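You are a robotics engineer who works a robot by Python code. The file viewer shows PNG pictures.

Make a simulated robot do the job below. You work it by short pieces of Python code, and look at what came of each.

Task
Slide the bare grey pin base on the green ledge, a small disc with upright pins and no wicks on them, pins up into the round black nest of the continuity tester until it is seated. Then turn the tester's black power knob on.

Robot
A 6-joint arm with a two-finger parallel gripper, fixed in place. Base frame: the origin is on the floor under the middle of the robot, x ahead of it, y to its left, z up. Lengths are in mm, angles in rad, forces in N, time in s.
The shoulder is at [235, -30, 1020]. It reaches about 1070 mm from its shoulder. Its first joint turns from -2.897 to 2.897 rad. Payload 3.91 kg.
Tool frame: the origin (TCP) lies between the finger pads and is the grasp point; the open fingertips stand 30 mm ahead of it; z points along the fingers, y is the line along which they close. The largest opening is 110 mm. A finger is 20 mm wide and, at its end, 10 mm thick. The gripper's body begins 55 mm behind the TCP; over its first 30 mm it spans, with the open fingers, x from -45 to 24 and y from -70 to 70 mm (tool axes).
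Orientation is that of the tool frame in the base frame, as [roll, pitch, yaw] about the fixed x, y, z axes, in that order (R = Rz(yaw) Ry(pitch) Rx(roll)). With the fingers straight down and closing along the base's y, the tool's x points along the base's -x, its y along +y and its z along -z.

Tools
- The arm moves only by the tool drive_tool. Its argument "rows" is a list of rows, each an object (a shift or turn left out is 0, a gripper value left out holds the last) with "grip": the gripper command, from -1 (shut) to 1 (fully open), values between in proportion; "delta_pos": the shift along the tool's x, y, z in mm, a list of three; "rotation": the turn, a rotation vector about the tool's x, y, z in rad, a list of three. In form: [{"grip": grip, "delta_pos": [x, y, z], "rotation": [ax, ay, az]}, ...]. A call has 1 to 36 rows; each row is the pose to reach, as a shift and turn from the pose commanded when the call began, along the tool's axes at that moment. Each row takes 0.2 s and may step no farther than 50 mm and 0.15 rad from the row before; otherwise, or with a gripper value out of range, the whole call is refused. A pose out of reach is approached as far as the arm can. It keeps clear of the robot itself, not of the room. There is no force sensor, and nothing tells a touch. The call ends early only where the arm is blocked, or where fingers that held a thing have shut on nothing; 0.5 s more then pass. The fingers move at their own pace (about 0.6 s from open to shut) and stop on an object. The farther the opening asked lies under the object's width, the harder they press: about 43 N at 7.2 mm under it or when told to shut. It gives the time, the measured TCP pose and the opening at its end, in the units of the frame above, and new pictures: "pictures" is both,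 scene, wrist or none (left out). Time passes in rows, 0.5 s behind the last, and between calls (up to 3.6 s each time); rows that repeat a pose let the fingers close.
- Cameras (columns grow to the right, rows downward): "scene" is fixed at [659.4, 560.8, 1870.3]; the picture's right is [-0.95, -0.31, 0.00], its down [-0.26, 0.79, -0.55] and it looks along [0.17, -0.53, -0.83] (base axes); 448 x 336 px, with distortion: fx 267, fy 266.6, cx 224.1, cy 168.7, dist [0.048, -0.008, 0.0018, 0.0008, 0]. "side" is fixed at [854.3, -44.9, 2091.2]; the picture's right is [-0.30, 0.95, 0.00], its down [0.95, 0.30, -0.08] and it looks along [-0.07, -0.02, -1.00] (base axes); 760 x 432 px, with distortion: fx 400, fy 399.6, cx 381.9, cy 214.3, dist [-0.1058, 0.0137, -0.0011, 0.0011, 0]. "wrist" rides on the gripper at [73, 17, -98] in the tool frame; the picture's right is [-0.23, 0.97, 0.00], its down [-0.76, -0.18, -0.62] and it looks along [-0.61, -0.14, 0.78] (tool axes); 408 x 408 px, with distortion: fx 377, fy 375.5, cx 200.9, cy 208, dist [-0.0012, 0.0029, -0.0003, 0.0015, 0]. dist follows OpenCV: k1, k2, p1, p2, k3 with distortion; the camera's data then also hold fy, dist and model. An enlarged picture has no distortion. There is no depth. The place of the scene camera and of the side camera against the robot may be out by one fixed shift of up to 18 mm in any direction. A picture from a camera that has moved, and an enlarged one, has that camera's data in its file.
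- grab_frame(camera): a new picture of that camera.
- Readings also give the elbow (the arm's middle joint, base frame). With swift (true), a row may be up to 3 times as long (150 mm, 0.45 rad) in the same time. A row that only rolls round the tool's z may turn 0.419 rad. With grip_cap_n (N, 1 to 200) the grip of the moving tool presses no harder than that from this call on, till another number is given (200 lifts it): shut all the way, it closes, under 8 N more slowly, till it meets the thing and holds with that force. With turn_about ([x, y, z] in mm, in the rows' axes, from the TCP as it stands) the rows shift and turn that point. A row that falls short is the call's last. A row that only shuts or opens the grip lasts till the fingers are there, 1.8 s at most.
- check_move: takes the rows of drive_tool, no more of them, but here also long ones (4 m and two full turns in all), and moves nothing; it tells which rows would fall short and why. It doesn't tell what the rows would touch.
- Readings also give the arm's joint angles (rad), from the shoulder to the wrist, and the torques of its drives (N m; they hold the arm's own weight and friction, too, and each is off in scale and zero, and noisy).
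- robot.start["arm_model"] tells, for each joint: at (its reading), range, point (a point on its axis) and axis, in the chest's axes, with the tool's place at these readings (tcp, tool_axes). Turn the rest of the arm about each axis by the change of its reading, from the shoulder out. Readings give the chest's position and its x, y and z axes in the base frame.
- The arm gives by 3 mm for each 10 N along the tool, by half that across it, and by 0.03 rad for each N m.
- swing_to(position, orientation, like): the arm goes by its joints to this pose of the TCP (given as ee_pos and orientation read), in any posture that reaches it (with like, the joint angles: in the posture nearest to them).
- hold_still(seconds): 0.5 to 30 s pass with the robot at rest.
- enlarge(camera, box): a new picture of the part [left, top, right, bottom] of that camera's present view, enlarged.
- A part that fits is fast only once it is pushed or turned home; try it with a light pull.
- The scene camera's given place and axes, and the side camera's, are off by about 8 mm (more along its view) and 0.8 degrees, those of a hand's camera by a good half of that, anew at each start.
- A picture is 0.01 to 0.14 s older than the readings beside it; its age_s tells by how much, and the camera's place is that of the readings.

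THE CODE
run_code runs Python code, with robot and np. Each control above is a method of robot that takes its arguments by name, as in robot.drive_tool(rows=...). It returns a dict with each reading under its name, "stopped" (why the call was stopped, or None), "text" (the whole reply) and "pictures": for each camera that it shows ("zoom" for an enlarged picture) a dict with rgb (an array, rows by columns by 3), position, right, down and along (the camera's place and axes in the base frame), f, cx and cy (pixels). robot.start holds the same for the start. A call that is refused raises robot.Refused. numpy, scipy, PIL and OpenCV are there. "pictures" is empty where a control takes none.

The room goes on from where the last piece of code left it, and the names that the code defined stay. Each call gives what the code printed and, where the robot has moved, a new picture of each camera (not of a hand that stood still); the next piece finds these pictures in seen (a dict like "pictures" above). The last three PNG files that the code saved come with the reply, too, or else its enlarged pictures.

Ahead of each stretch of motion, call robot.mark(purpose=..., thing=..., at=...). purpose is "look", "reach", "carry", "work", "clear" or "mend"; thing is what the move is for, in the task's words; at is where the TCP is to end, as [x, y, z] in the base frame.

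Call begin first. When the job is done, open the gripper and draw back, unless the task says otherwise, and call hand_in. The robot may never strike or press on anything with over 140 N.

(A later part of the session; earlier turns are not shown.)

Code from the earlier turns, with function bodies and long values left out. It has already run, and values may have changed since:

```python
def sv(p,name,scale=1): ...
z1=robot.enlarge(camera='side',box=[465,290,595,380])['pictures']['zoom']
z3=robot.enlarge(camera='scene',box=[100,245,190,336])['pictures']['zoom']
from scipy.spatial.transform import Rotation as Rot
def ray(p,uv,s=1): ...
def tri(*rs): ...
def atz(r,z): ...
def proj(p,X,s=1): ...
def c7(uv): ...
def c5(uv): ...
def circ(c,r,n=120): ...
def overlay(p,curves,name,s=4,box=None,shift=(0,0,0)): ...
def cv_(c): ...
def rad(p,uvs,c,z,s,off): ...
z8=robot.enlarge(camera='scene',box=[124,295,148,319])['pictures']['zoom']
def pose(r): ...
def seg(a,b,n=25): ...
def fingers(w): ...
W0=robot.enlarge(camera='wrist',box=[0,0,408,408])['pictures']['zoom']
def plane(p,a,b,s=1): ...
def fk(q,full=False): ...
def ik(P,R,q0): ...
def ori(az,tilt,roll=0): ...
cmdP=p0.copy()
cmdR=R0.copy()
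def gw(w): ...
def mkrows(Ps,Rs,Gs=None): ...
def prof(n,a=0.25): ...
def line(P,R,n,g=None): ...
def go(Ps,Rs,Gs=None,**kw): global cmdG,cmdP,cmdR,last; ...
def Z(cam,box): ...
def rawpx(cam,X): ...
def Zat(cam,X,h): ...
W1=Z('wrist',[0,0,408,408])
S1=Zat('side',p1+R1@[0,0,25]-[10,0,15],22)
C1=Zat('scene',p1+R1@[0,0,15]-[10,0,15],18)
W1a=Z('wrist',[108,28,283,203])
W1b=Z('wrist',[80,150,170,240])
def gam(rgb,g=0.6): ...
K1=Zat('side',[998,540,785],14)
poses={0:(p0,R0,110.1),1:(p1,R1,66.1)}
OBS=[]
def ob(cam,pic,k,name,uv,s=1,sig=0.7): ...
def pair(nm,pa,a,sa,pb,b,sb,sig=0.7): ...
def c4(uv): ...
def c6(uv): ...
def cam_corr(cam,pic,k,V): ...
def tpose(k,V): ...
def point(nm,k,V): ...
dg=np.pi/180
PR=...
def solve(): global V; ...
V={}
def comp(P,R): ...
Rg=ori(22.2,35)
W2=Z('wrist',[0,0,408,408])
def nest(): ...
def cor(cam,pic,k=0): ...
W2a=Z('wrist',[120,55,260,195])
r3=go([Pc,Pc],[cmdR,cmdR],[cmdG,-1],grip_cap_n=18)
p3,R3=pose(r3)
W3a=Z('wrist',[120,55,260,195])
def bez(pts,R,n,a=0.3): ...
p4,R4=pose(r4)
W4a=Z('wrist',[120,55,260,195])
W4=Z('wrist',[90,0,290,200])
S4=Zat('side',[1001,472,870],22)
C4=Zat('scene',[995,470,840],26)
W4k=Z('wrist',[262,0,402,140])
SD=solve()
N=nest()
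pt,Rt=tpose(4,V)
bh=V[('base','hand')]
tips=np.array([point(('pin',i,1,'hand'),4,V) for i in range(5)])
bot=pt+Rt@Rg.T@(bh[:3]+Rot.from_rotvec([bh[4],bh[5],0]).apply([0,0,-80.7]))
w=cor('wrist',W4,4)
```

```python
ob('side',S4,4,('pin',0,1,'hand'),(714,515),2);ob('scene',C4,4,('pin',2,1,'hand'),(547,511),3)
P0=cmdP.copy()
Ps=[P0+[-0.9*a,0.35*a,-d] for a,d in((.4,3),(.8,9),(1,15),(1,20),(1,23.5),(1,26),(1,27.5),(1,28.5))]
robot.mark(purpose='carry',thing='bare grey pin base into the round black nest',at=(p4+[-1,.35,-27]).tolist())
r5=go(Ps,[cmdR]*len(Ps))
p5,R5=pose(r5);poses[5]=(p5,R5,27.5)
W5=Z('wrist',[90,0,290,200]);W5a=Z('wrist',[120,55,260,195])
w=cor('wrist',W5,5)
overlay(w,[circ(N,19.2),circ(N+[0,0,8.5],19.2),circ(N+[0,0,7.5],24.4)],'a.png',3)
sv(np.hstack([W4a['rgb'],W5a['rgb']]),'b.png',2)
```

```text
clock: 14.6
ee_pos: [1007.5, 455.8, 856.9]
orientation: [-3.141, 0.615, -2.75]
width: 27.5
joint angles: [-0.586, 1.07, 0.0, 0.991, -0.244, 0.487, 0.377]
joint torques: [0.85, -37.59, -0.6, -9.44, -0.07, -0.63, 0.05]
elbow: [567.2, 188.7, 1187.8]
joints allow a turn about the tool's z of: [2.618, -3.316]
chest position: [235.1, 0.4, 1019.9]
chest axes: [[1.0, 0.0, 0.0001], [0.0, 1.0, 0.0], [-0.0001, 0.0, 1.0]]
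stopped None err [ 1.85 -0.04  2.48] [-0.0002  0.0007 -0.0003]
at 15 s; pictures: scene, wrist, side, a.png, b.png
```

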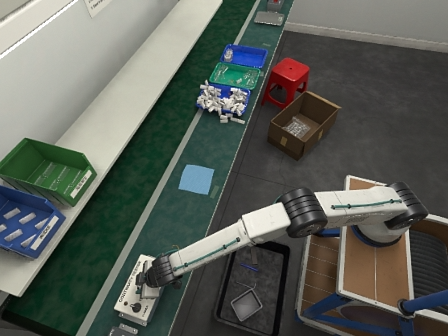

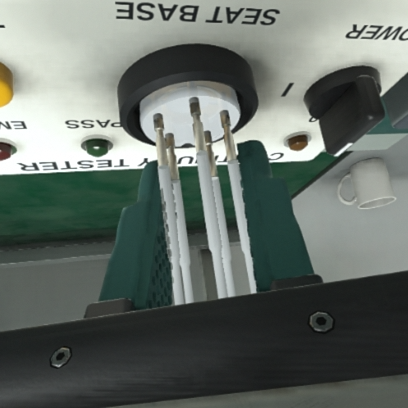

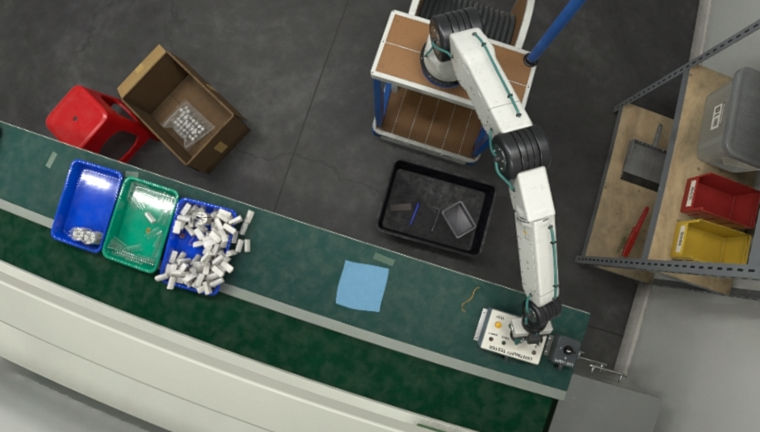

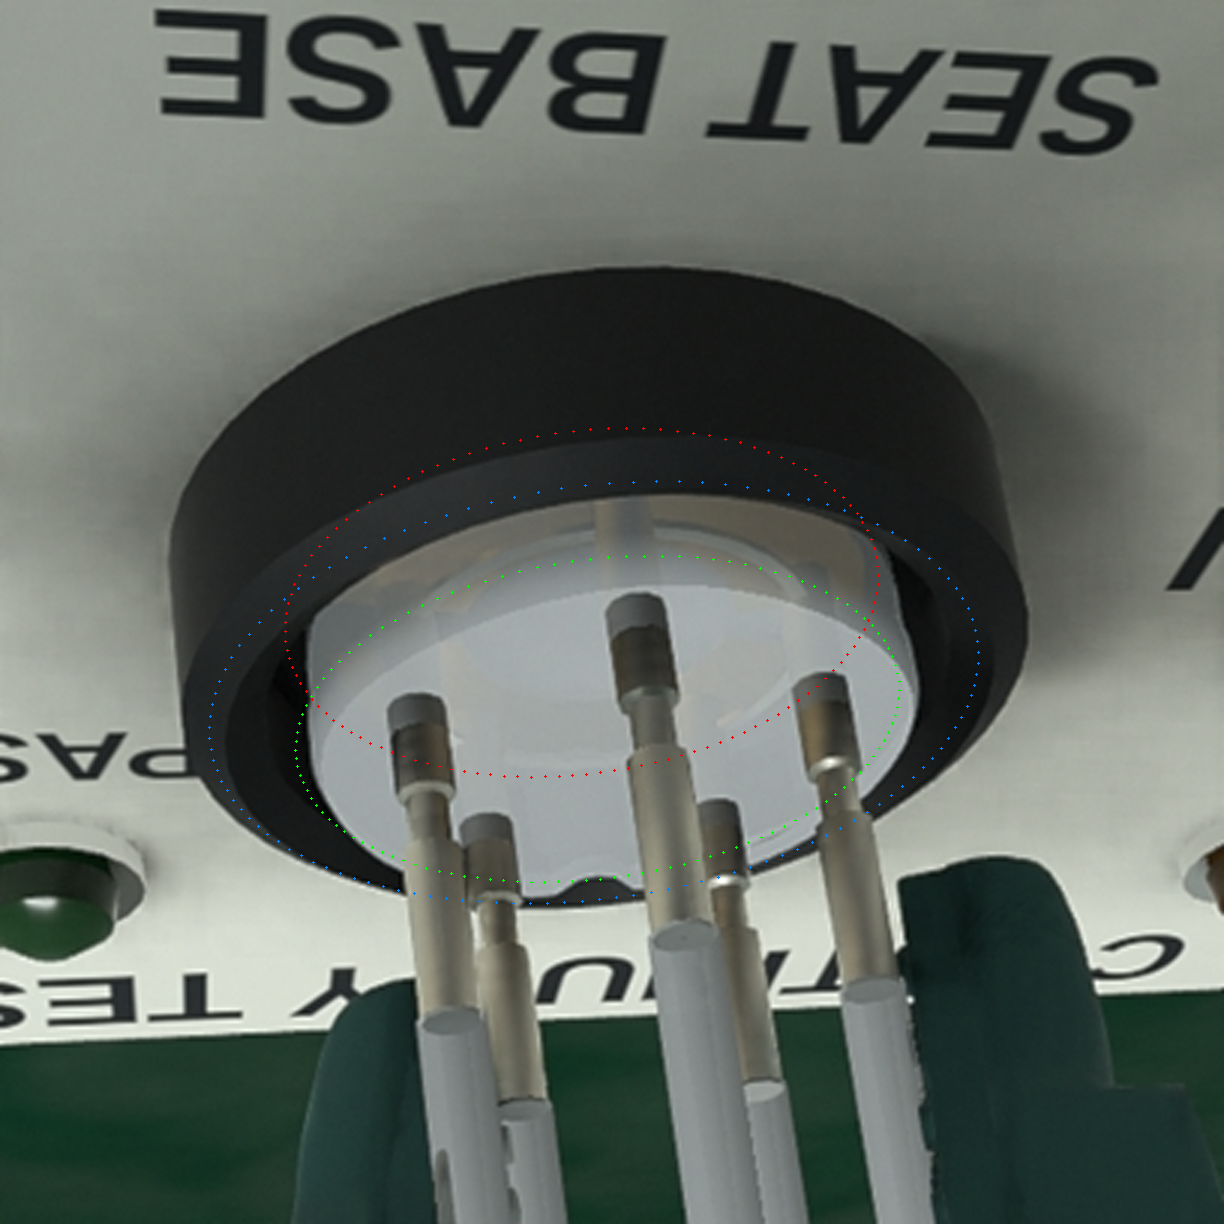

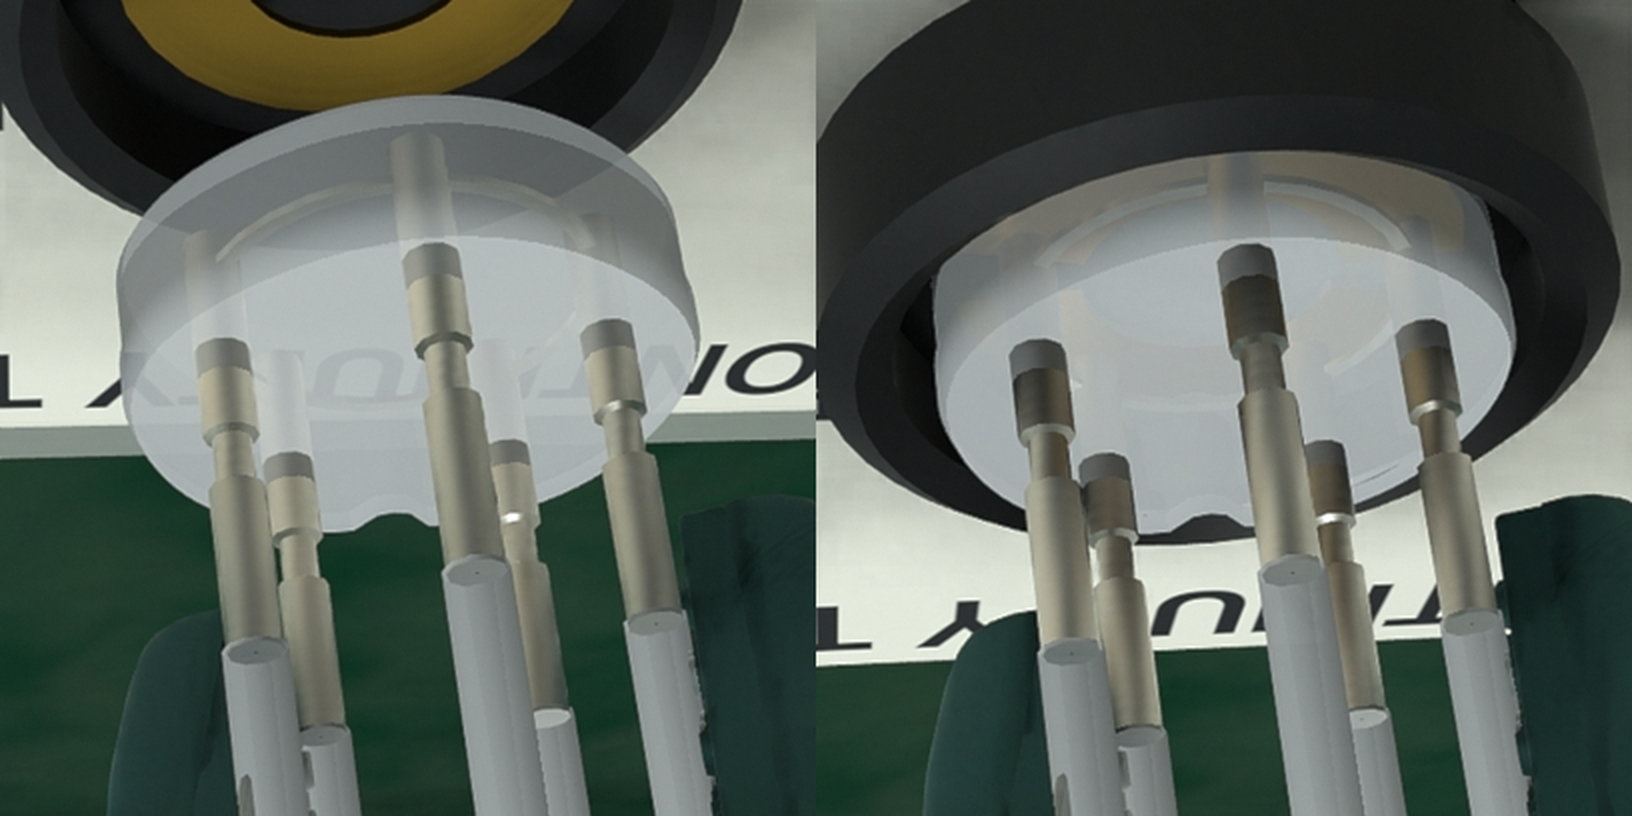

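```python
W5k=Z('wrist',[262,40,402,180]);sv(gam(W5k['rgb']),'a.png',3)
im=W5a['rgb'].astype(float);d=np.clip((im[...,0]-im[...,2]+15)*7,0,255).astype(np.uint8)
sv(np.dstack([d]*3),'b.png',3)
S5=Zat('side',[1001,472,830],26);sv(S5,'c.png',2)
```

```text
at 15 s; pictures: a.png, b.png, c.png
```

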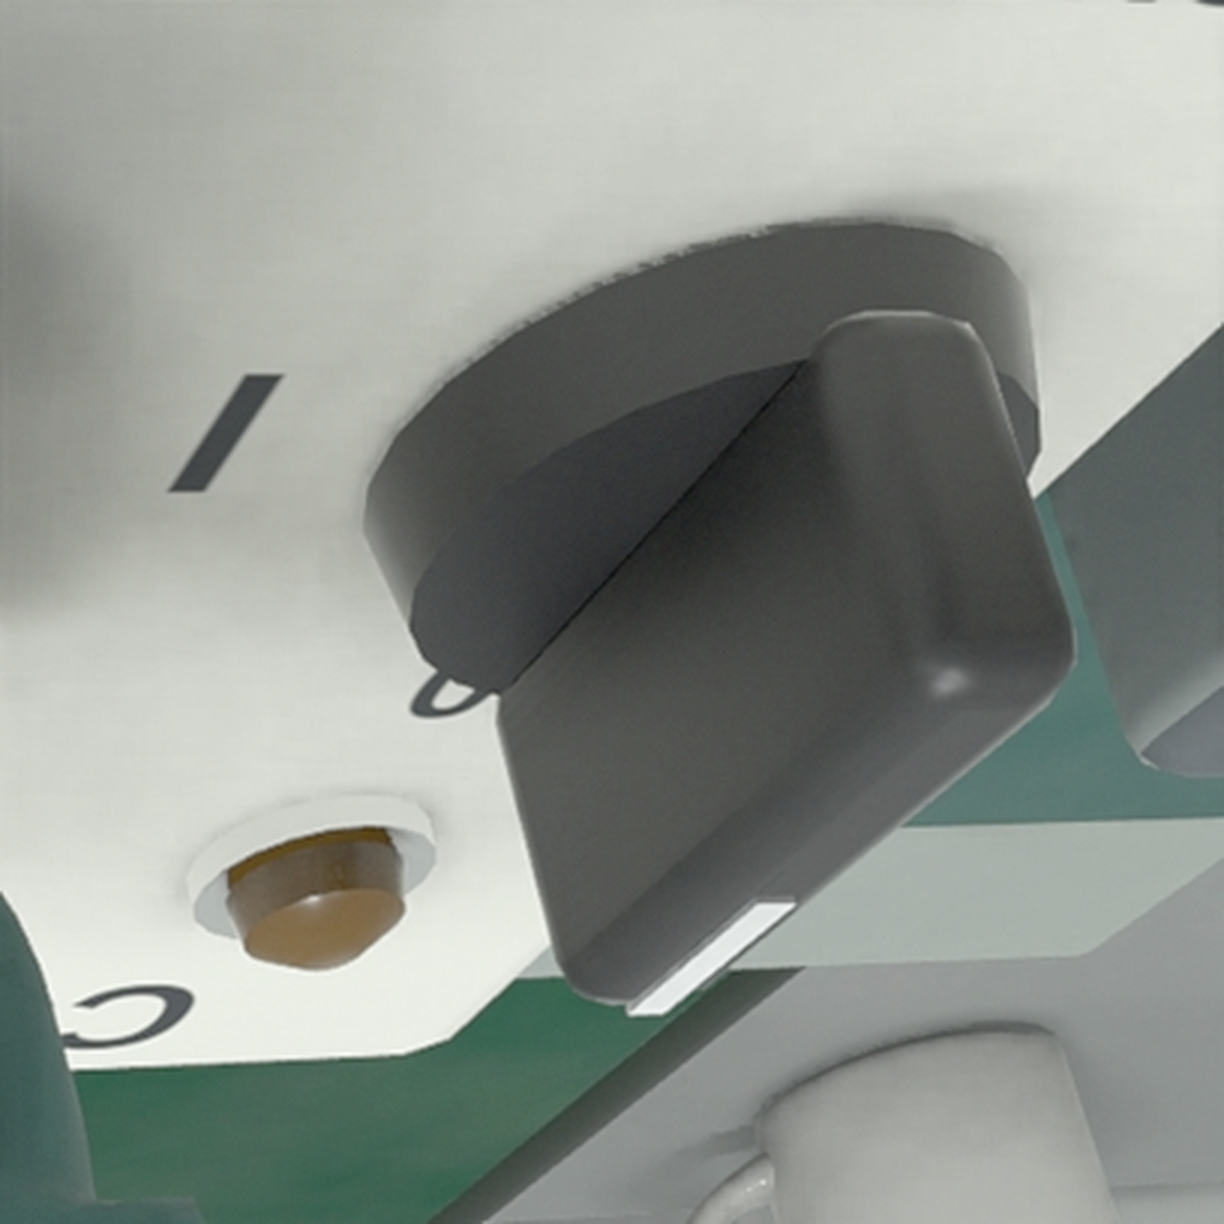

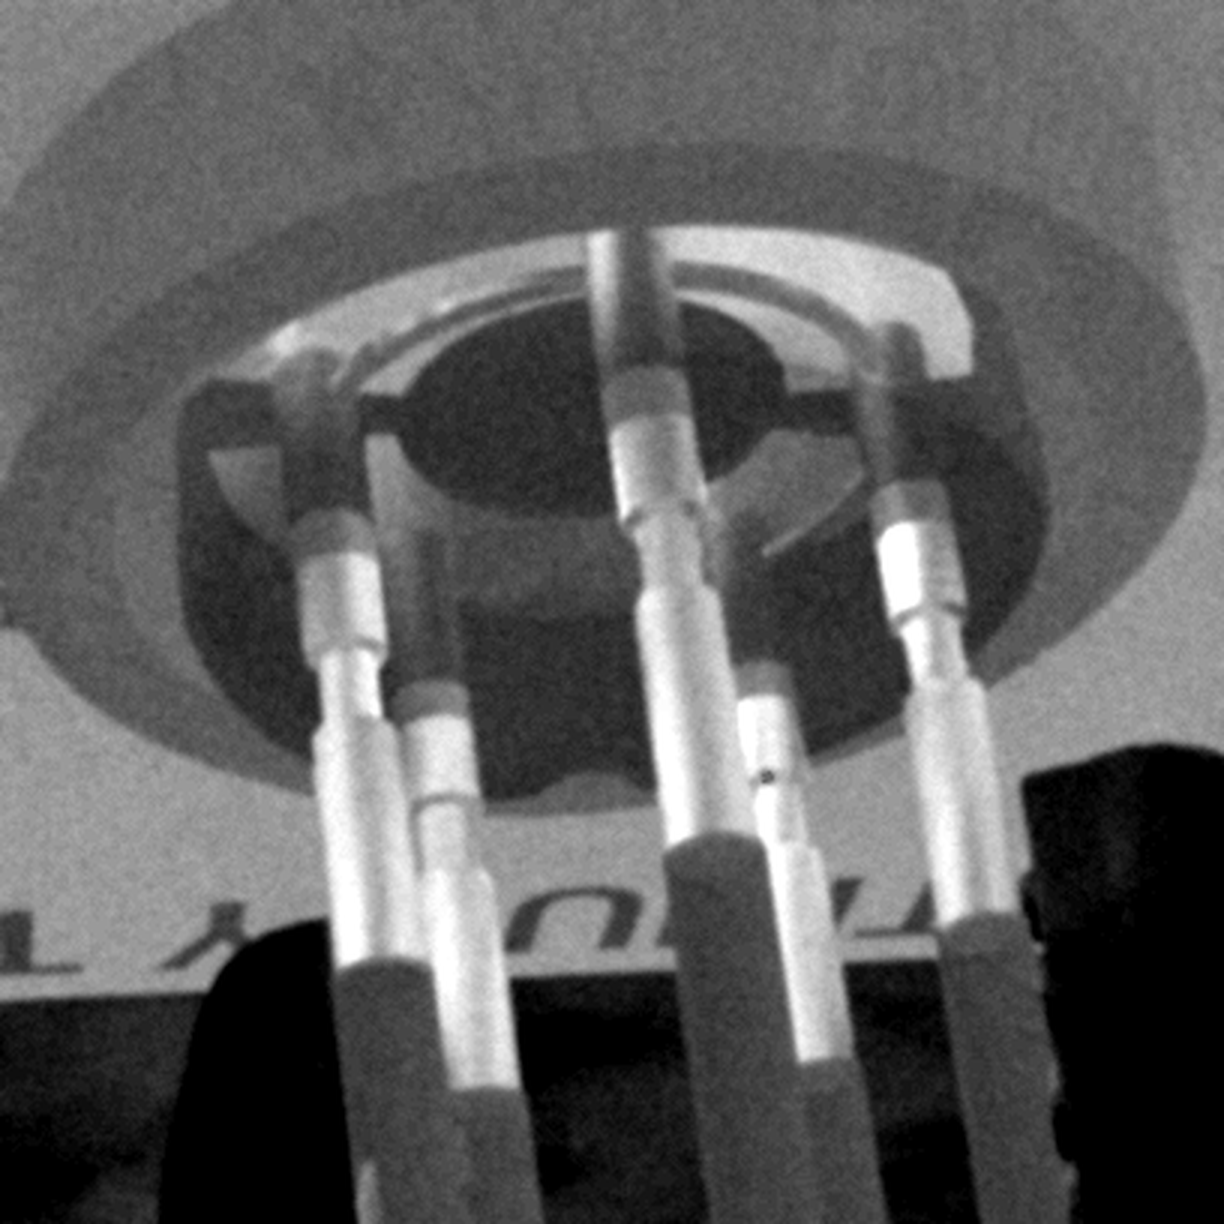

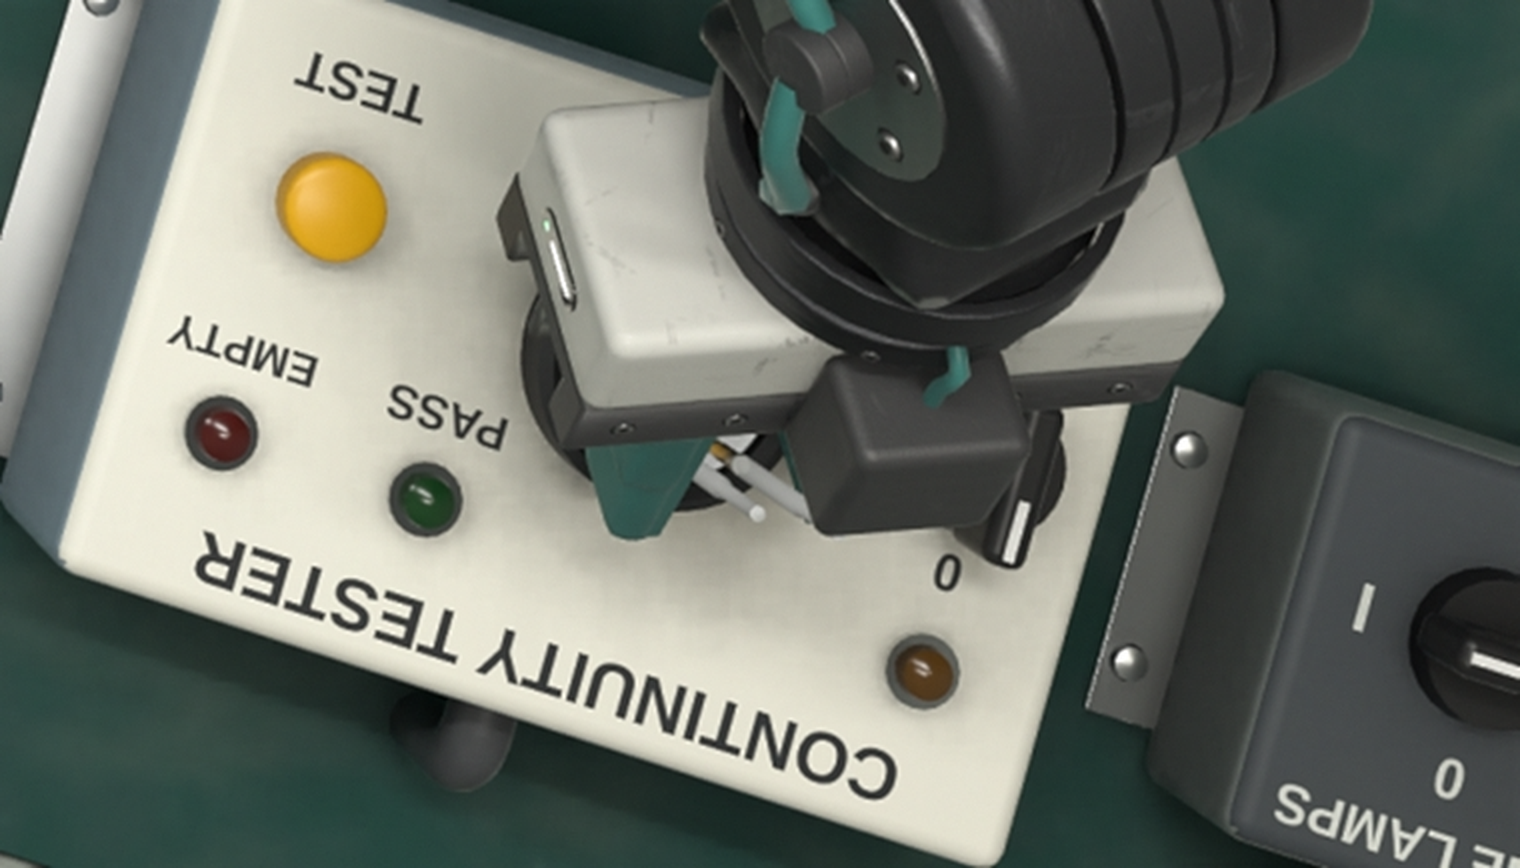

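```python
for nm,uv in dict(n1=(208,452),n3=(971,376),m0=(402,397),m1=(397,435),m2=(772,430),m3=(786,394)).items(): ob('wrist',W5a,5,('w',nm),uv,3,1)
for nm,uv in dict(I=(226,433),mk_in=(777,904),mk_out=(646,1015)).items(): ob('wrist',W5k,5,('w',nm),uv,3,.8)
for i,uv in ((0,(481,1105)),(2,(984,936)),(3,(715,859)),(4,(382,979))): ob('wrist',W5a,5,('pin',i,0,'hand'),uv,3,.7)
ob('side',S5,5,('pin',0,1,'hand'),(757,514),2)
SD=solve()
N=nest();pt,Rt=tpose(5,V);bh=V[('base','hand')]
up=Rt@Rg.T@Rot.from_rotvec([bh[4],bh[5],0]).apply([0,0,1.])
bot=pt+Rt@Rg.T@bh[:3]-80.7*up
print('nest',N,'bottom',bot,'diff',bot-N,'up',up)
for n in('I','mk_in','mk_out'):print(n,V[('w',n)])
def box(c,lx,ly,z0,z1,a=0):
    P=[np.array([sx*lx,sy*ly,z]) for z in(z0,z1) for sx,sy in((1,1),(1,-1),(-1,-1),(-1,1))]
    E=[(0,1),(1,2),(2,3),(3,0),(4,5),(5,6),(6,7),(7,4),(0,4),(1,5),(2,6),(3,7)]
    return Rot.from_euler('z',a,degrees=True).apply(np.vstack([seg(P[i],P[j]) for i,j in E]))+[c[0],c[1],0]
KC=np.array([1006.4,522.3])
km=[box(KC,16.5,4.5,808.5,827.2,.3),circ([*KC,802.5],15),circ([*KC,808.5],15)]
overlay(cor('wrist',dict(W5k,rgb=gam(W5k['rgb'])),5),km,'a.png',3)
overlay(cor('side',K1),km,'b.png',4,(260,110,470,330))
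overlay(cor('scene',z8),km,'c.png',5,(120,85,320,265))
s1=cor('side',z1);c3=cor('scene',z3)
L1=Zat('scene',[1010,640,790],20)
print('lamp box I',tri(ray(s1,(516,274)),ray(c3,(148,329))))
for nm,uv in dict(a=(508,221),b=(477,334),c=(587,372),d=(618,255)).items(): print(nm,atz(ray(s1,uv),806))
print('lamp knob',atz(ray(s1,(545,289)),830),atz(ray(s1,(590,300)),830))
for nm,uv in dict(a=(193,88),b=(143,262),c=(416,350),d=(463,172)).items(): print('tester',nm,atz(ray(s1,uv),802))
```

```text
rms 1.62
  big wrist 0 ('f', 1, 1) [-2.7  2. ]
  big side 2 ('f', -1, -1) [2.5 0.4]
  big wrist 4 ('pin', 0, 0, 'hand') [7.9 0.4]
  big wrist 4 ('pin', 2, 0, 'hand') [8.8 0.7]
  big wrist 4 ('pin', 3, 0, 'hand') [8.9 0.2]
  big wrist 4 ('pin', 4, 0, 'hand') [9.7 0.2]
  big side 4 ('s', 'D', -1) [ 2.5 -0.6]
  big wrist 5 ('pin', 0, 0, 'hand') [-8.   0.4]
  big wrist 5 ('pin', 2, 0, 'hand') [-9.6 -0.1]
  big wrist 5 ('pin', 3, 0, 'hand') [-9.5 -1. ]
  big wrist 5 ('pin', 4, 0, 'hand') [-7.7 -0.7]
  big side 5 ('pin', 0, 1, 'hand') [-2.5 -0.7]
nest [1008.32476786  454.76620368  807.10906814] bottom [1008.83162554  454.31432518  807.34122624] diff [ 0.50685768 -0.4518785   0.2321581 ] up [-0.00408936 -0.00080966  0.99999131]
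I [1006.86292601  498.10523196  802.20302624]
mk_in [1009.20838779  522.80312333  827.25203096]
mk_out [1021.40644464  522.84805207  827.2360125 ]
lamp box I (array([1011.7,  609.5,  792. ]), [0.6, 0.6])
a [976.92296525 587.43056577 806.        ]
b [1058.96135525  587.88308881  806.        ]
c [1060.38029896  668.76188514  806.        ]
d [975.83028474 667.94653618 806.        ]
lamp knob [1011.53236052  612.63787276  830.        ] [1009.16741825  644.34257917  830.        ]
tester a [956.33579399 349.39117338 802.        ]
tester b [1084.199339    350.28772695  802.        ]
tester c [1083.4314554   551.79518884  802.        ]
tester d [954.0922454  549.55448998 802.        ]
at 15 s; pictures: a.png, b.png, c.png
```

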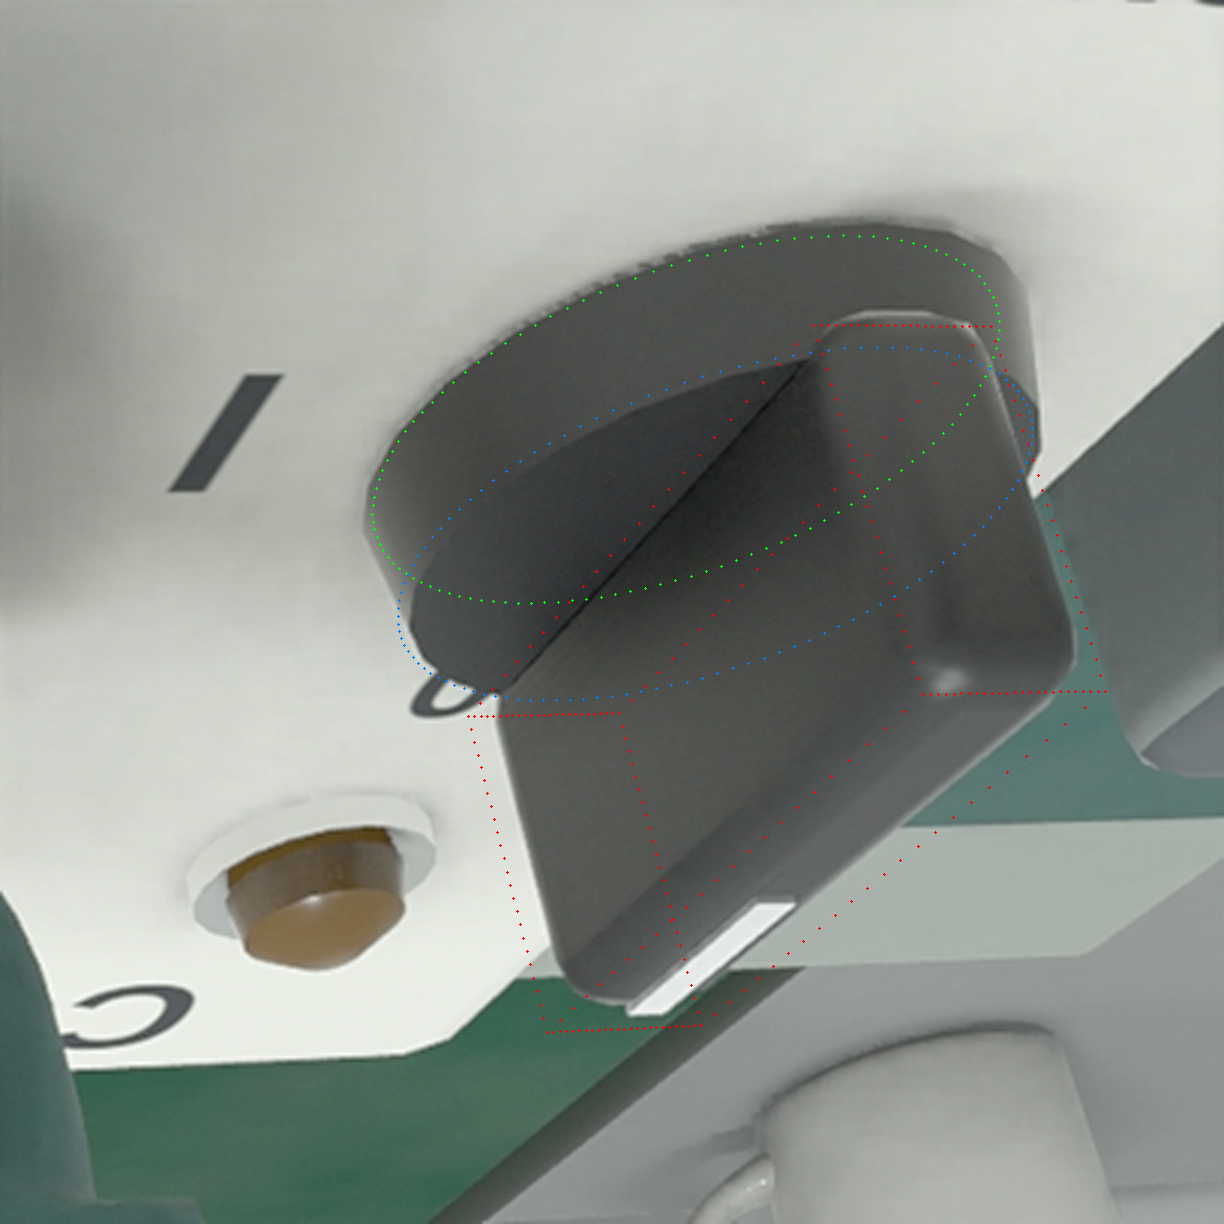

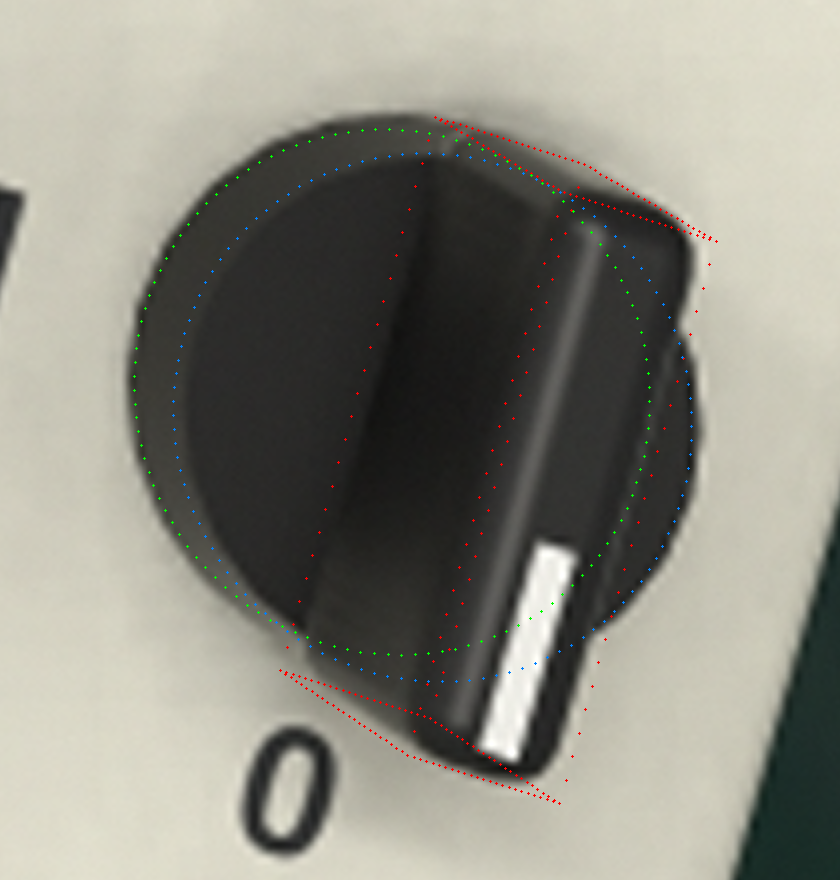

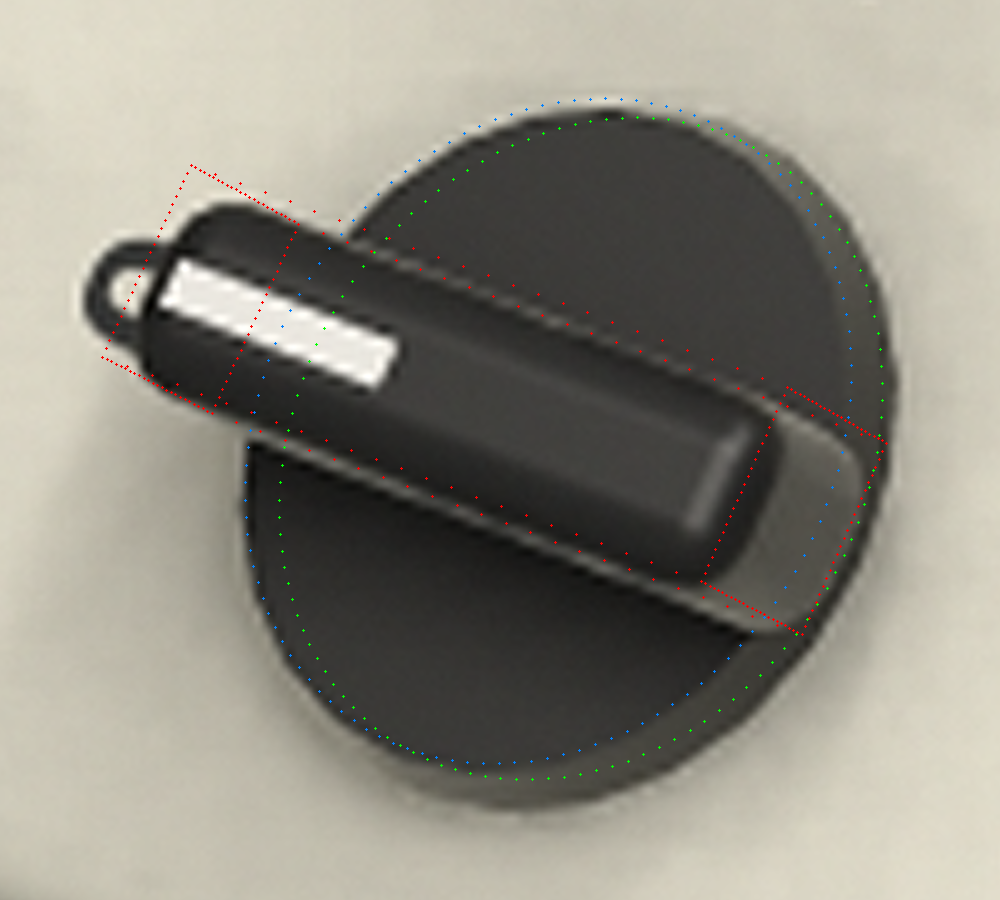

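```python
for nm,pic,k in(('W0',W0,0),('W1',W1,1),('W1a',W1a,1),('W1b',W1b,1),('W2',W2,2),('W2a',W2a,2),('W4',W4,4),('W4a',W4a,4),('W4k',W4k,4),('W5',W5,5),('W5a',W5a,5),('W5k',W5k,5)):
    p,R,_=poses[k];print(nm,(R.T@(pic['position']-p)).round(2),(R.T@pic['along']).round(4),(R.T@pic['right']).round(4),pic['f'],pic['cx'],pic['cy'])
print(robot.grab_frame(camera='wrist')['text'])
```

```text
W0 [  71.87   17.56 -100.07] [-0.6066 -0.142   0.7822] [-0.2276  0.9737  0.0002] 375.1 201.3 207.7
W1 [ 71.15  16.61 -98.57] [-0.6088 -0.1411  0.7807] [-0.2272  0.9738 -0.0013] 375.1 201.3 207.7
W1a [ 71.15  16.61 -98.57] [-0.6088 -0.1411  0.7807] [-0.2272  0.9738 -0.0013] 875.0 216.6 419.5
W1b [ 71.15  16.61 -98.57] [-0.6088 -0.1411  0.7807] [-0.2272  0.9738 -0.0013] 1700.8 546.8 262.9
W2 [ 72.23  15.7  -98.52] [-0.6076 -0.14    0.7817] [-0.2271  0.9739 -0.0021] 375.1 201.3 207.7
W2a [ 72.23  15.7  -98.52] [-0.6076 -0.14    0.7817] [-0.2271  0.9739 -0.0021] 1094.1 235.9 445.8
W4 [ 73.13  15.64 -98.78] [-0.607  -0.1397  0.7823] [-0.227   0.9739 -0.0022] 765.8 226.4 424.2
W4a [ 73.13  15.64 -98.78] [-0.607  -0.1397  0.7823] [-0.227   0.9739 -0.0022] 1094.1 235.9 445.8
W4k [ 73.13  15.64 -98.78] [-0.607  -0.1397  0.7823] [-0.227   0.9739 -0.0022] 1095.4 -175.9 605.9
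W5 [ 72.3   17.62 -98.59] [-0.6051 -0.1433  0.7832] [-0.2288  0.9735  0.0014] 765.8 226.4 424.2
W5a [ 72.3   17.62 -98.59] [-0.6051 -0.1433  0.7832] [-0.2288  0.9735  0.0014] 1094.1 235.9 445.8
W5k [ 72.3   17.62 -98.59] [-0.6051 -0.1433  0.7832] [-0.2288  0.9735  0.0014] 1094.7 -175.8 489.3
taken
at 15 s; pictures: none, as the robot has not moved
```

```python
wp={0:W0,1:W1,2:W2,4:W4,5:W5}
def camC(pic):
    C=np.array([pic['right'],pic['down'],pic['along']]).T;u,_,vt=np.linalg.svd(C);return u@vt
o_t=np.mean([poses[k][1].T@(wp[k]['position']-poses[k][0]) for k in wp],0)
C_t=Rot.from_matrix([poses[k][1].T@camC(wp[k]) for k in wp]).mean().as_matrix()
def cam_corr(cam,pic,k,V):
    d=V['cam_'+cam]
    if cam=='wrist':
        pt,Rt=tpose(k,V);return pt+Rt@(o_t+d[:3]),Rt@Rot.from_rotvec(d[3:]).as_matrix()@C_t
    return np.array(pic['position'],float)+d[:3]+V['shift'],Rot.from_rotvec(d[3:]).as_matrix()@np.array([pic['right'],pic['down'],pic['along']]).T
for k in poses: PR[('pose',k)]=([0]*6,[.6]*3+[.002]*3)
SD=solve()
for k in wp:
    Rc=camC(wp[k])@C_t.T;pc=wp[k]['position']-Rc@o_t
    print(k,(pc-poses[k][0]).round(2),Rot.from_matrix(Rc@poses[k][1].T).as_rotvec().round(4),'fit',V[('pose',k)].round(4))
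N=nest();pt,Rt=tpose(5,V);bh=V[('base','hand')]
up=Rt@Rg.T@Rot.from_rotvec([bh[4],bh[5],0]).apply([0,0,1.])
bot=pt+Rt@Rg.T@bh[:3]-80.7*up
print('nest',N,'bottom',bot,'diff',bot-N,'up',up,V[('base','led')])
for n in('I','mk_in','mk_out'):print(n,V[('w',n)])
print('fk',fk(r5['joint angles'])[0],p5,fk(r3['joint angles'])[0],p3)
```

```text
rms 0.44
0 [0.2  0.83 1.14] [-0.0009  0.0005 -0.0001] fit [-0.0982  0.1525  0.0215 -0.0008  0.0006 -0.0006]
1 [1.02 0.41 0.54] [ 0.0006 -0.0021  0.0003] fit [ 0.3462  0.0777  0.2291 -0.0004 -0.0012  0.0002]
2 [ 0.47 -0.64 -0.3 ] [ 0.0009 -0.0004  0.001 ] fit [ 0.0519  0.0822 -0.246   0.0003 -0.0003  0.0011]
4 [-0.37 -1.02 -0.7 ] [0.0007 0.0004 0.0013] fit [-0.1809 -0.3662  0.051   0.0011  0.0007 -0.0005]
5 [-0.35  0.66 -0.6 ] [-0.0014  0.0018 -0.002 ] fit [-0.1402  0.0652 -0.0564  0.0007  0.0003 -0.0002]
nest [1008.29349315  454.81269903  809.05906011] bottom [1008.64976409  455.0426368   809.24908003] diff [0.35627094 0.22993777 0.19001992] up [-0.00274669 -0.00382081  0.99998893] [1133.28182853  157.75226296  830.39074031   -0.55541733   -0.00003993    0.00012259]
I [1006.87595476  498.12616271  804.08577224]
mk_in [1009.22285551  522.81694773  829.07036938]
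mk_out [1021.39392365  522.87061641  829.08780293]
fk [1007.74077944  455.41469352  856.81631879] [1007.5  455.8  856.9] [1132.86590761  158.91195877  797.75639682] [1132.4  158.7  796.4]
at 15 s; pictures: none, as the robot has not moved
```

```python
pt,Rt=tpose(1,V)
for a,b_ in(((750,520),(552,235)),((952,510),(540,418)),((1198,365),(650,716))):
    X,e=tri(ray(cor('side',S1),a,2),ray(cor('scene',C1),b_,3));print('tool pt',(Rt.T@(X-pt)).round(1),e)
KC=np.array([1006.7,522.8]);ZT=828.8;ZS=810.3
pins=np.vstack([seg(point(('pin',i,1,'hand'),5,V)+[0,0,.5],point(('pin',i,1,'hand'),5,V)-[0,0,72],25) for i in range(5)])
def boxes(w):
    B={'body':([-24,-max(60,w/2+16),-105],[24,max(60,w/2+16),-55]),'box':([-45,-19,-105],[-20,19,-58]),'cam':([65,-3,-135],[110,40,-85]),'wrist':([-42,-42,-250],[42,42,-98])}
    for s in(1,-1):
        for nm,t,z0,z1 in(('tip',10,10,30),('fin',17,-55,12)):
            ys=sorted([s*w/2,s*(w/2+t)]);B[nm+str(s)]=([-10-(nm=='fin')*2,ys[0],z0],[10+(nm=='fin')*2,ys[1],z1])
    return B
def clear(P,R,w,pts):
    q=(pts-P)@R;out={}
    for nm,(lo,hi) in boxes(w).items():
        d=np.maximum(np.array(lo)-q,q-np.array(hi));out[nm]=(np.linalg.norm(np.maximum(d,0),axis=1)+np.minimum(d.max(1),0)).min()
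    k=min(out,key=out.get);return round(float(out[k]),1),k
skirt=np.vstack([circ([*KC,ZS],r,60) for r in np.linspace(2,15,14)])
def barpts(phi):
    g=np.array([[x,y,z] for x in np.linspace(-15.5,15.5,63) for y in(-4.2,4.2) for z in np.linspace(ZS,ZT-.7,37)])
    return Rot.from_euler('z',phi,degrees=True).apply(g)+[*KC,0]
def span(P,R,phi):
    q=(barpts(phi)-P)@R;m=(np.abs(q[:,0])<=10)&(q[:,2]<=30);q=q[m]
    return q[:,1].min(),q[:,1].max(),30-q[q[:,1].argmax(),2]
def Rknob(z,phi):
    bdir=np.array([np.cos(phi*dg),np.sin(phi*dg),0]);y=np.cross(bdir,z);y/=np.linalg.norm(y);return np.stack([np.cross(y,z),y,z],1)
for az,tl in((0,32),(8,29),(15,27),(22,26)):
    z=ori(az,tl)[:,2];print('az',az,'tilt',tl)
    for phi in(0,-15,-30,-45,-60,-75,-90,-97):
        R=Rknob(z,phi);P=np.array([*KC,823.5])-z*26.5
        lo,hi,ov=span(P,R,phi);q,e=ik(P,R,[-.7,1.3,0,.6,0,.7,1])
        ws={a:np.diff(span(P,R,phi+a)[:2])[0] for a in range(-14,15,2)}
        print('  ',phi,'w %.1f mid %.1f ov %.1f'%(hi-lo,(hi+lo)/2,ov),'best',min(ws,key=ws.get),'pins',clear(P,R,hi-lo,pins),'skirt',clear(P,R,hi-lo,skirt),q.round(2),round(e,1))
```

```text
tool pt [-44.  -15.1 -59.5] [0.3, 0.3]
tool pt [-44.1  15.  -59.5] [0.2, 0.2]
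tool pt [-22.7  55.3 -55.2] [0.2, 0.2]
az 0 tilt 32
   0 w 8.4 mid 0.0 ov 15.1 best 0 pins (20.7, 'body') skirt (4.9, 'tip1') [-0.71  1.31  0.    0.52 -0.45  0.92  0.91] 0.0
   -15 w 10.3 mid -0.3 ov 13.7 best 0 pins (28.2, 'body') skirt (2.9, 'tip-1') [-0.71  1.31  0.    0.52 -0.45  0.92  1.22] 0.0
   -30 w 12.0 mid -0.6 ov 11.1 best 0 pins (30.4, 'box') skirt (1.3, 'tip-1') [-0.71  1.31  0.    0.52 -0.45  0.92  1.51] 0.0
   -45 w 13.3 mid -0.9 ov 9.9 best -2 pins (31.9, 'box') skirt (0.5, 'tip-1') [-0.71  1.31  0.    0.52 -0.45  0.92  1.78] 0.0
   -60 w 13.7 mid -1.0 ov 7.5 best 0 pins (32.4, 'box') skirt (0.3, 'tip-1') [-0.71  1.31  0.    0.52 -0.45  0.92  2.03] 0.0
   -75 w 13.6 mid -0.8 ov 4.6 best 0 pins (30.8, 'box') skirt (0.5, 'tip-1') [-0.71  1.31  0.    0.52 -0.45  0.92  2.26] 0.0
   -90 w 12.9 mid -0.4 ov 5.2 best 0 pins (31.2, 'box') skirt (1.5, 'tip-1') [-0.71  1.31  0.    0.52 -0.45  0.92  2.48] 0.0
   -97 w 13.4 mid -0.7 ov 4.7 best 0 pins (33.1, 'box') skirt (1.0, 'tip-1') [-0.71  1.31  0.    0.52 -0.45  0.92  2.58] 0.0
az 8 tilt 29
   0 w 9.3 mid -0.1 ov 13.7 best 0 pins (13.3, 'body') skirt (4.3, 'tip-1') [-0.68  1.3   0.    0.54 -0.33  0.89  0.85] 0.0
   -15 w 10.9 mid -0.4 ov 9.0 best 0 pins (21.8, 'body') skirt (2.5, 'tip-1') [-0.68  1.3   0.    0.54 -0.33  0.89  1.15] 0.0
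   -30 w 12.1 mid -0.6 ov 10.3 best 0 pins (23.2, 'box') skirt (1.4, 'tip-1') [-0.68  1.3   0.    0.54 -0.33  0.89  1.42] 0.0
   -45 w 12.9 mid -0.7 ov 9.1 best 0 pins (24.5, 'box') skirt (0.9, 'tip-1') [-0.68  1.3   0.    0.54 -0.33  0.89  1.68] 0.0
   -60 w 13.1 mid -0.7 ov 7.0 best 0 pins (25.0, 'box') skirt (1.1, 'tip-1') [-0.68  1.3   0.    0.54 -0.33  0.89  1.93] 0.0
   -75 w 12.8 mid -0.5 ov 5.2 best 0 pins (23.7, 'box') skirt (1.8, 'tip-1') [-0.68  1.3   0.    0.54 -0.33  0.89  2.16] 0.0
   -90 w 12.8 mid -0.5 ov 4.9 best 0 pins (23.9, 'box') skirt (1.7, 'tip-1') [-0.68  1.3   0.    0.54 -0.33  0.89  2.39] 0.0
   -97 w 13.0 mid -0.6 ov 4.6 best 0 pins (25.0, 'box') skirt (1.3, 'tip-1') [-0.68  1.3   0.    0.54 -0.33  0.89  2.5 ] 0.0
az 15 tilt 27
   0 w 9.9 mid -0.2 ov 12.8 best 0 pins (8.7, 'body') skirt (3.9, 'tip-1') [-0.66  1.29  0.    0.53 -0.23  0.89  0.8 ] 0.0
   -15 w 11.3 mid -0.5 ov 8.6 best 0 pins (16.8, 'body') skirt (2.5, 'tip-1') [-0.66  1.29  0.    0.53 -0.23  0.89  1.08] 0.0
   -30 w 12.3 mid -0.6 ov 9.6 best 0 pins (18.1, 'box') skirt (1.6, 'tip-1') [-0.66  1.29  0.    0.53 -0.23  0.89  1.35] 0.0
   -45 w 12.7 mid -0.6 ov 6.3 best 0 pins (19.0, 'box') skirt (1.5, 'tip-1') [-0.66  1.29  0.    0.53 -0.23  0.89  1.61] 0.0
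   -60 w 12.6 mid -0.5 ov 6.6 best 0 pins (19.5, 'box') skirt (2.0, 'tip-1') [-0.66  1.29  0.    0.53 -0.23  0.89  1.85] 0.0
   -75 w 12.2 mid -0.3 ov 5.7 best 0 pins (18.6, 'box') skirt (2.8, 'tip-1') [-0.66  1.29  0.    0.53 -0.23  0.89  2.08] 0.0
   -90 w 12.6 mid -0.5 ov 4.6 best 0 pins (18.7, 'box') skirt (2.0, 'tip-1') [-0.66  1.29  0.    0.53 -0.23  0.89  2.32] 0.0
   -97 w 12.7 mid -0.6 ov 4.5 best 0 pins (19.0, 'box') skirt (1.7, 'tip-1') [-0.66  1.29  0.    0.53 -0.23  0.89  2.43] 0.0
az 22 tilt 26
   0 w 10.5 mid -0.3 ov 12.0 best 0 pins (5.3, 'body') skirt (3.4, 'tip-1') [-0.65  1.29  0.    0.54 -0.15  0.88  0.76] 0.0
   -15 w 11.5 mid -0.4 ov 8.3 best 0 pins (12.7, 'body') skirt (2.4, 'tip-1') [-0.65  1.29  0.    0.54 -0.15  0.88  1.03] 0.0
   -30 w 12.3 mid -0.6 ov 9.0 best 0 pins (14.3, 'box') skirt (1.9, 'tip-1') [-0.65  1.29  0.    0.54 -0.15  0.88  1.29] 0.0
   -45 w 12.5 mid -0.5 ov 7.7 best 0 pins (13.8, 'box') skirt (2.0, 'tip-1') [-0.65  1.29  0.    0.54 -0.15  0.88  1.54] 0.0
   -60 w 12.3 mid -0.4 ov 6.3 best 0 pins (15.0, 'box') skirt (2.6, 'tip-1') [-0.65  1.29  0.    0.54 -0.15  0.88  1.78] 0.0
   -75 w 12.3 mid -0.4 ov 6.1 best 0 pins (14.4, 'box') skirt (2.6, 'tip-1') [-0.65  1.29  0.    0.54 -0.15  0.88  2.02] 0.0
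   -90 w 12.5 mid -0.5 ov 4.4 best 0 pins (14.8, 'box') skirt (2.0, 'tip-1') [-0.65  1.29  0.    0.54 -0.15  0.88  2.25] 0.0
   -97 w 12.6 mid -0.6 ov 4.3 best 2 pins (13.7, 'box') skirt (1.8, 'tip-1') [-0.65  1.29  0.    0.54 -0.15  0.88  2.37] 0.0
at 15 s; pictures: none, as the robot has not moved
```

```python
from scipy.optimize import brentq
def knobpose(phi,zc=823.0):
    s=np.clip(-phi/75,0,1);az=22*(1-(1-s)**2)
    def mk(tl):
        z=ori(az,tl)[:,2];return np.array([*KC,zc])-z*26.5,Rknob(z,phi)
    tl=brentq(lambda t:np.linalg.norm(mk(t)[0]-205*mk(t)[1][:,2]-[235.2,-29.7,1019.9])-852,15,45)
    P,R=mk(tl);lo,hi,ov=span(P,R,phi)
    return P+R[:,1]*(lo+hi)/2,R,hi-lo,az,tl,ov
for phi in(0,-10,-20,-30,-45,-60,-75,-90,-95):
    P,R,w,az,tl,ov=knobpose(phi);print(phi,P.round(1),'w %.1f az %.0f tl %.1f ov %.1f'%(w,az,tl,ov),clear(P,R,w,pins),clear(P,R,w,skirt),ik(P,R,[-.7,1.3,0,.6,0,.7,1])[0].round(2))
ofs=np.array([1.4,0.15,0.1])  # mean reading minus command in free air
Rofs=Rot.from_rotvec([-.0006,.002,-.002]).as_matrix()
Pk,Rk=knobpose(0)[:2]
sav=(cmdP.copy(),cmdR.copy())
Pb=cmdP+np.array([-54*np.cos(22*dg),-54*np.sin(22*dg)+3,36])
PsA,RsA=bez([cmdP+[-25,-10,22],Pb],cmdR,5)
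cmdP=Pb
PsB,RsB=bez([Pb+[-14,45,6],Pk-ofs-Rk[:,2]*70+[0,0,0],Pk-ofs-Rk[:,2]*40,Pk-ofs],Rofs.T@Rk,11)
cmdP,cmdR=sav
WB=[44,44,44,44,37,30,30,30,30,30,30]
for P,R,w in zip(PsA+PsB,RsA+RsB,[44]*5+WB): print(P.round(0),w,clear(P+ofs,R,w,pins),clear(P+ofs,R,44,pins),clear(P+ofs,R,w,barpts(0)))
print(robot.check_move(rows=mkrows(PsA+PsB+[knobpose(f)[0]-ofs for f in(-30,-60,-95)],RsA+RsB+[knobpose(f)[1] for f in(-30,-60,-95)]))['text'])
```

```text
0 [992.6 522.8 845.5] w 8.4 az 0 tl 32.1 ov 15.1 (20.4, 'body') (4.4, 'tip1') [-0.71  1.31  0.    0.53 -0.45  0.91  0.91]
-10 [993.6 521.3 846. ] w 10.3 az 5 tl 29.6 ov 7.4 (19.2, 'body') (2.7, 'tip-1') [-0.69  1.3   0.    0.53 -0.36  0.9   1.07]
-20 [994.3 520.2 846.3] w 11.6 az 10 tl 28.0 ov 6.6 (23.9, 'body') (1.7, 'tip-1') [-0.68  1.3   0.    0.53 -0.29  0.9   1.22]
-30 [994.8 519.4 846.4] w 12.4 az 14 tl 27.0 ov 10.1 (18.1, 'box') (1.2, 'tip-1') [-0.67  1.29  0.    0.53 -0.24  0.89  1.36]
-45 [995.3 518.8 846.6] w 12.7 az 18 tl 26.2 ov 8.5 (15.9, 'box') (1.3, 'tip-1') [-0.66  1.29  0.    0.53 -0.19  0.89  1.57]
-60 [995.8 518.5 846.8] w 12.5 az 21 tl 25.8 ov 6.8 (15.1, 'box') (2.0, 'tip-1') [-0.65  1.29  0.    0.53 -0.16  0.89  1.79]
-75 [995.9 518.4 846.8] w 12.5 az 22 tl 25.6 ov 6.6 (14.0, 'box') (2.1, 'tip-1') [-0.65  1.29  0.    0.53 -0.15  0.89  2.01]
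-90 [995.7 518.5 846.7] w 12.7 az 22 tl 25.6 ov 4.9 (14.5, 'box') (1.6, 'tip-1') [-0.65  1.29  0.    0.53 -0.15  0.89  2.25]
-95 [995.7 518.5 846.7] w 12.6 az 22 tl 25.6 ov 7.8 (13.7, 'box') (1.5, 'tip-1') [-0.65  1.29  0.    0.53 -0.15  0.89  2.33]
[1001.  454.  858.] 44 (9.4, 'fin-1') (9.4, 'fin-1') (27.4, 'tip1')
[988. 449. 869.] 44 (9.0, 'fin-1') (9.0, 'fin-1') (36.7, 'tip1')
[975. 445. 879.] 44 (8.2, 'tip-1') (8.2, 'tip-1') (46.9, 'tip1')
[960. 440. 888.] 44 (16.7, 'tip-1') (16.7, 'tip-1') (59.3, 'tip1')
[956. 439. 890.] 44 (21.2, 'tip-1') (21.2, 'tip-1') (63.8, 'tip1')
[955. 441. 891.] 44 (20.6, 'tip-1') (20.6, 'tip-1') (62.7, 'tip1')
[953. 449. 892.] 44 (19.0, 'tip-1') (19.0, 'tip-1') (59.8, 'tip1')
[951. 461. 893.] 44 (13.0, 'tip-1') (13.0, 'tip-1') (56.1, 'tip1')
[950. 479. 895.] 44 (10.8, 'tip-1') (10.8, 'tip-1') (53.2, 'tip1')
[953. 496. 895.] 37 (19.8, 'tip-1') (18.0, 'fin-1') (48.9, 'tip1')
[959. 510. 890.] 30 (25.7, 'fin-1') (20.8, 'tip-1') (40.2, 'tip1')
[969. 519. 879.] 30 (25.8, 'fin-1') (19.6, 'fin-1') (26.6, 'tip1')
[979. 522. 865.] 30 (24.8, 'fin-1') (17.9, 'fin-1') (12.8, 'tip-1')
[986. 523. 854.] 30 (24.1, 'fin-1') (17.1, 'fin-1') (10.3, 'tip-1')
[990. 523. 848.] 30 (22.5, 'body') (16.8, 'fin-1') (10.5, 'tip-1')
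[991. 523. 845.] 30 (20.4, 'body') (16.7, 'fin-1') (10.7, 'tip-1')
every row is in reach
at 15 s; pictures: scene, wrist, side
```

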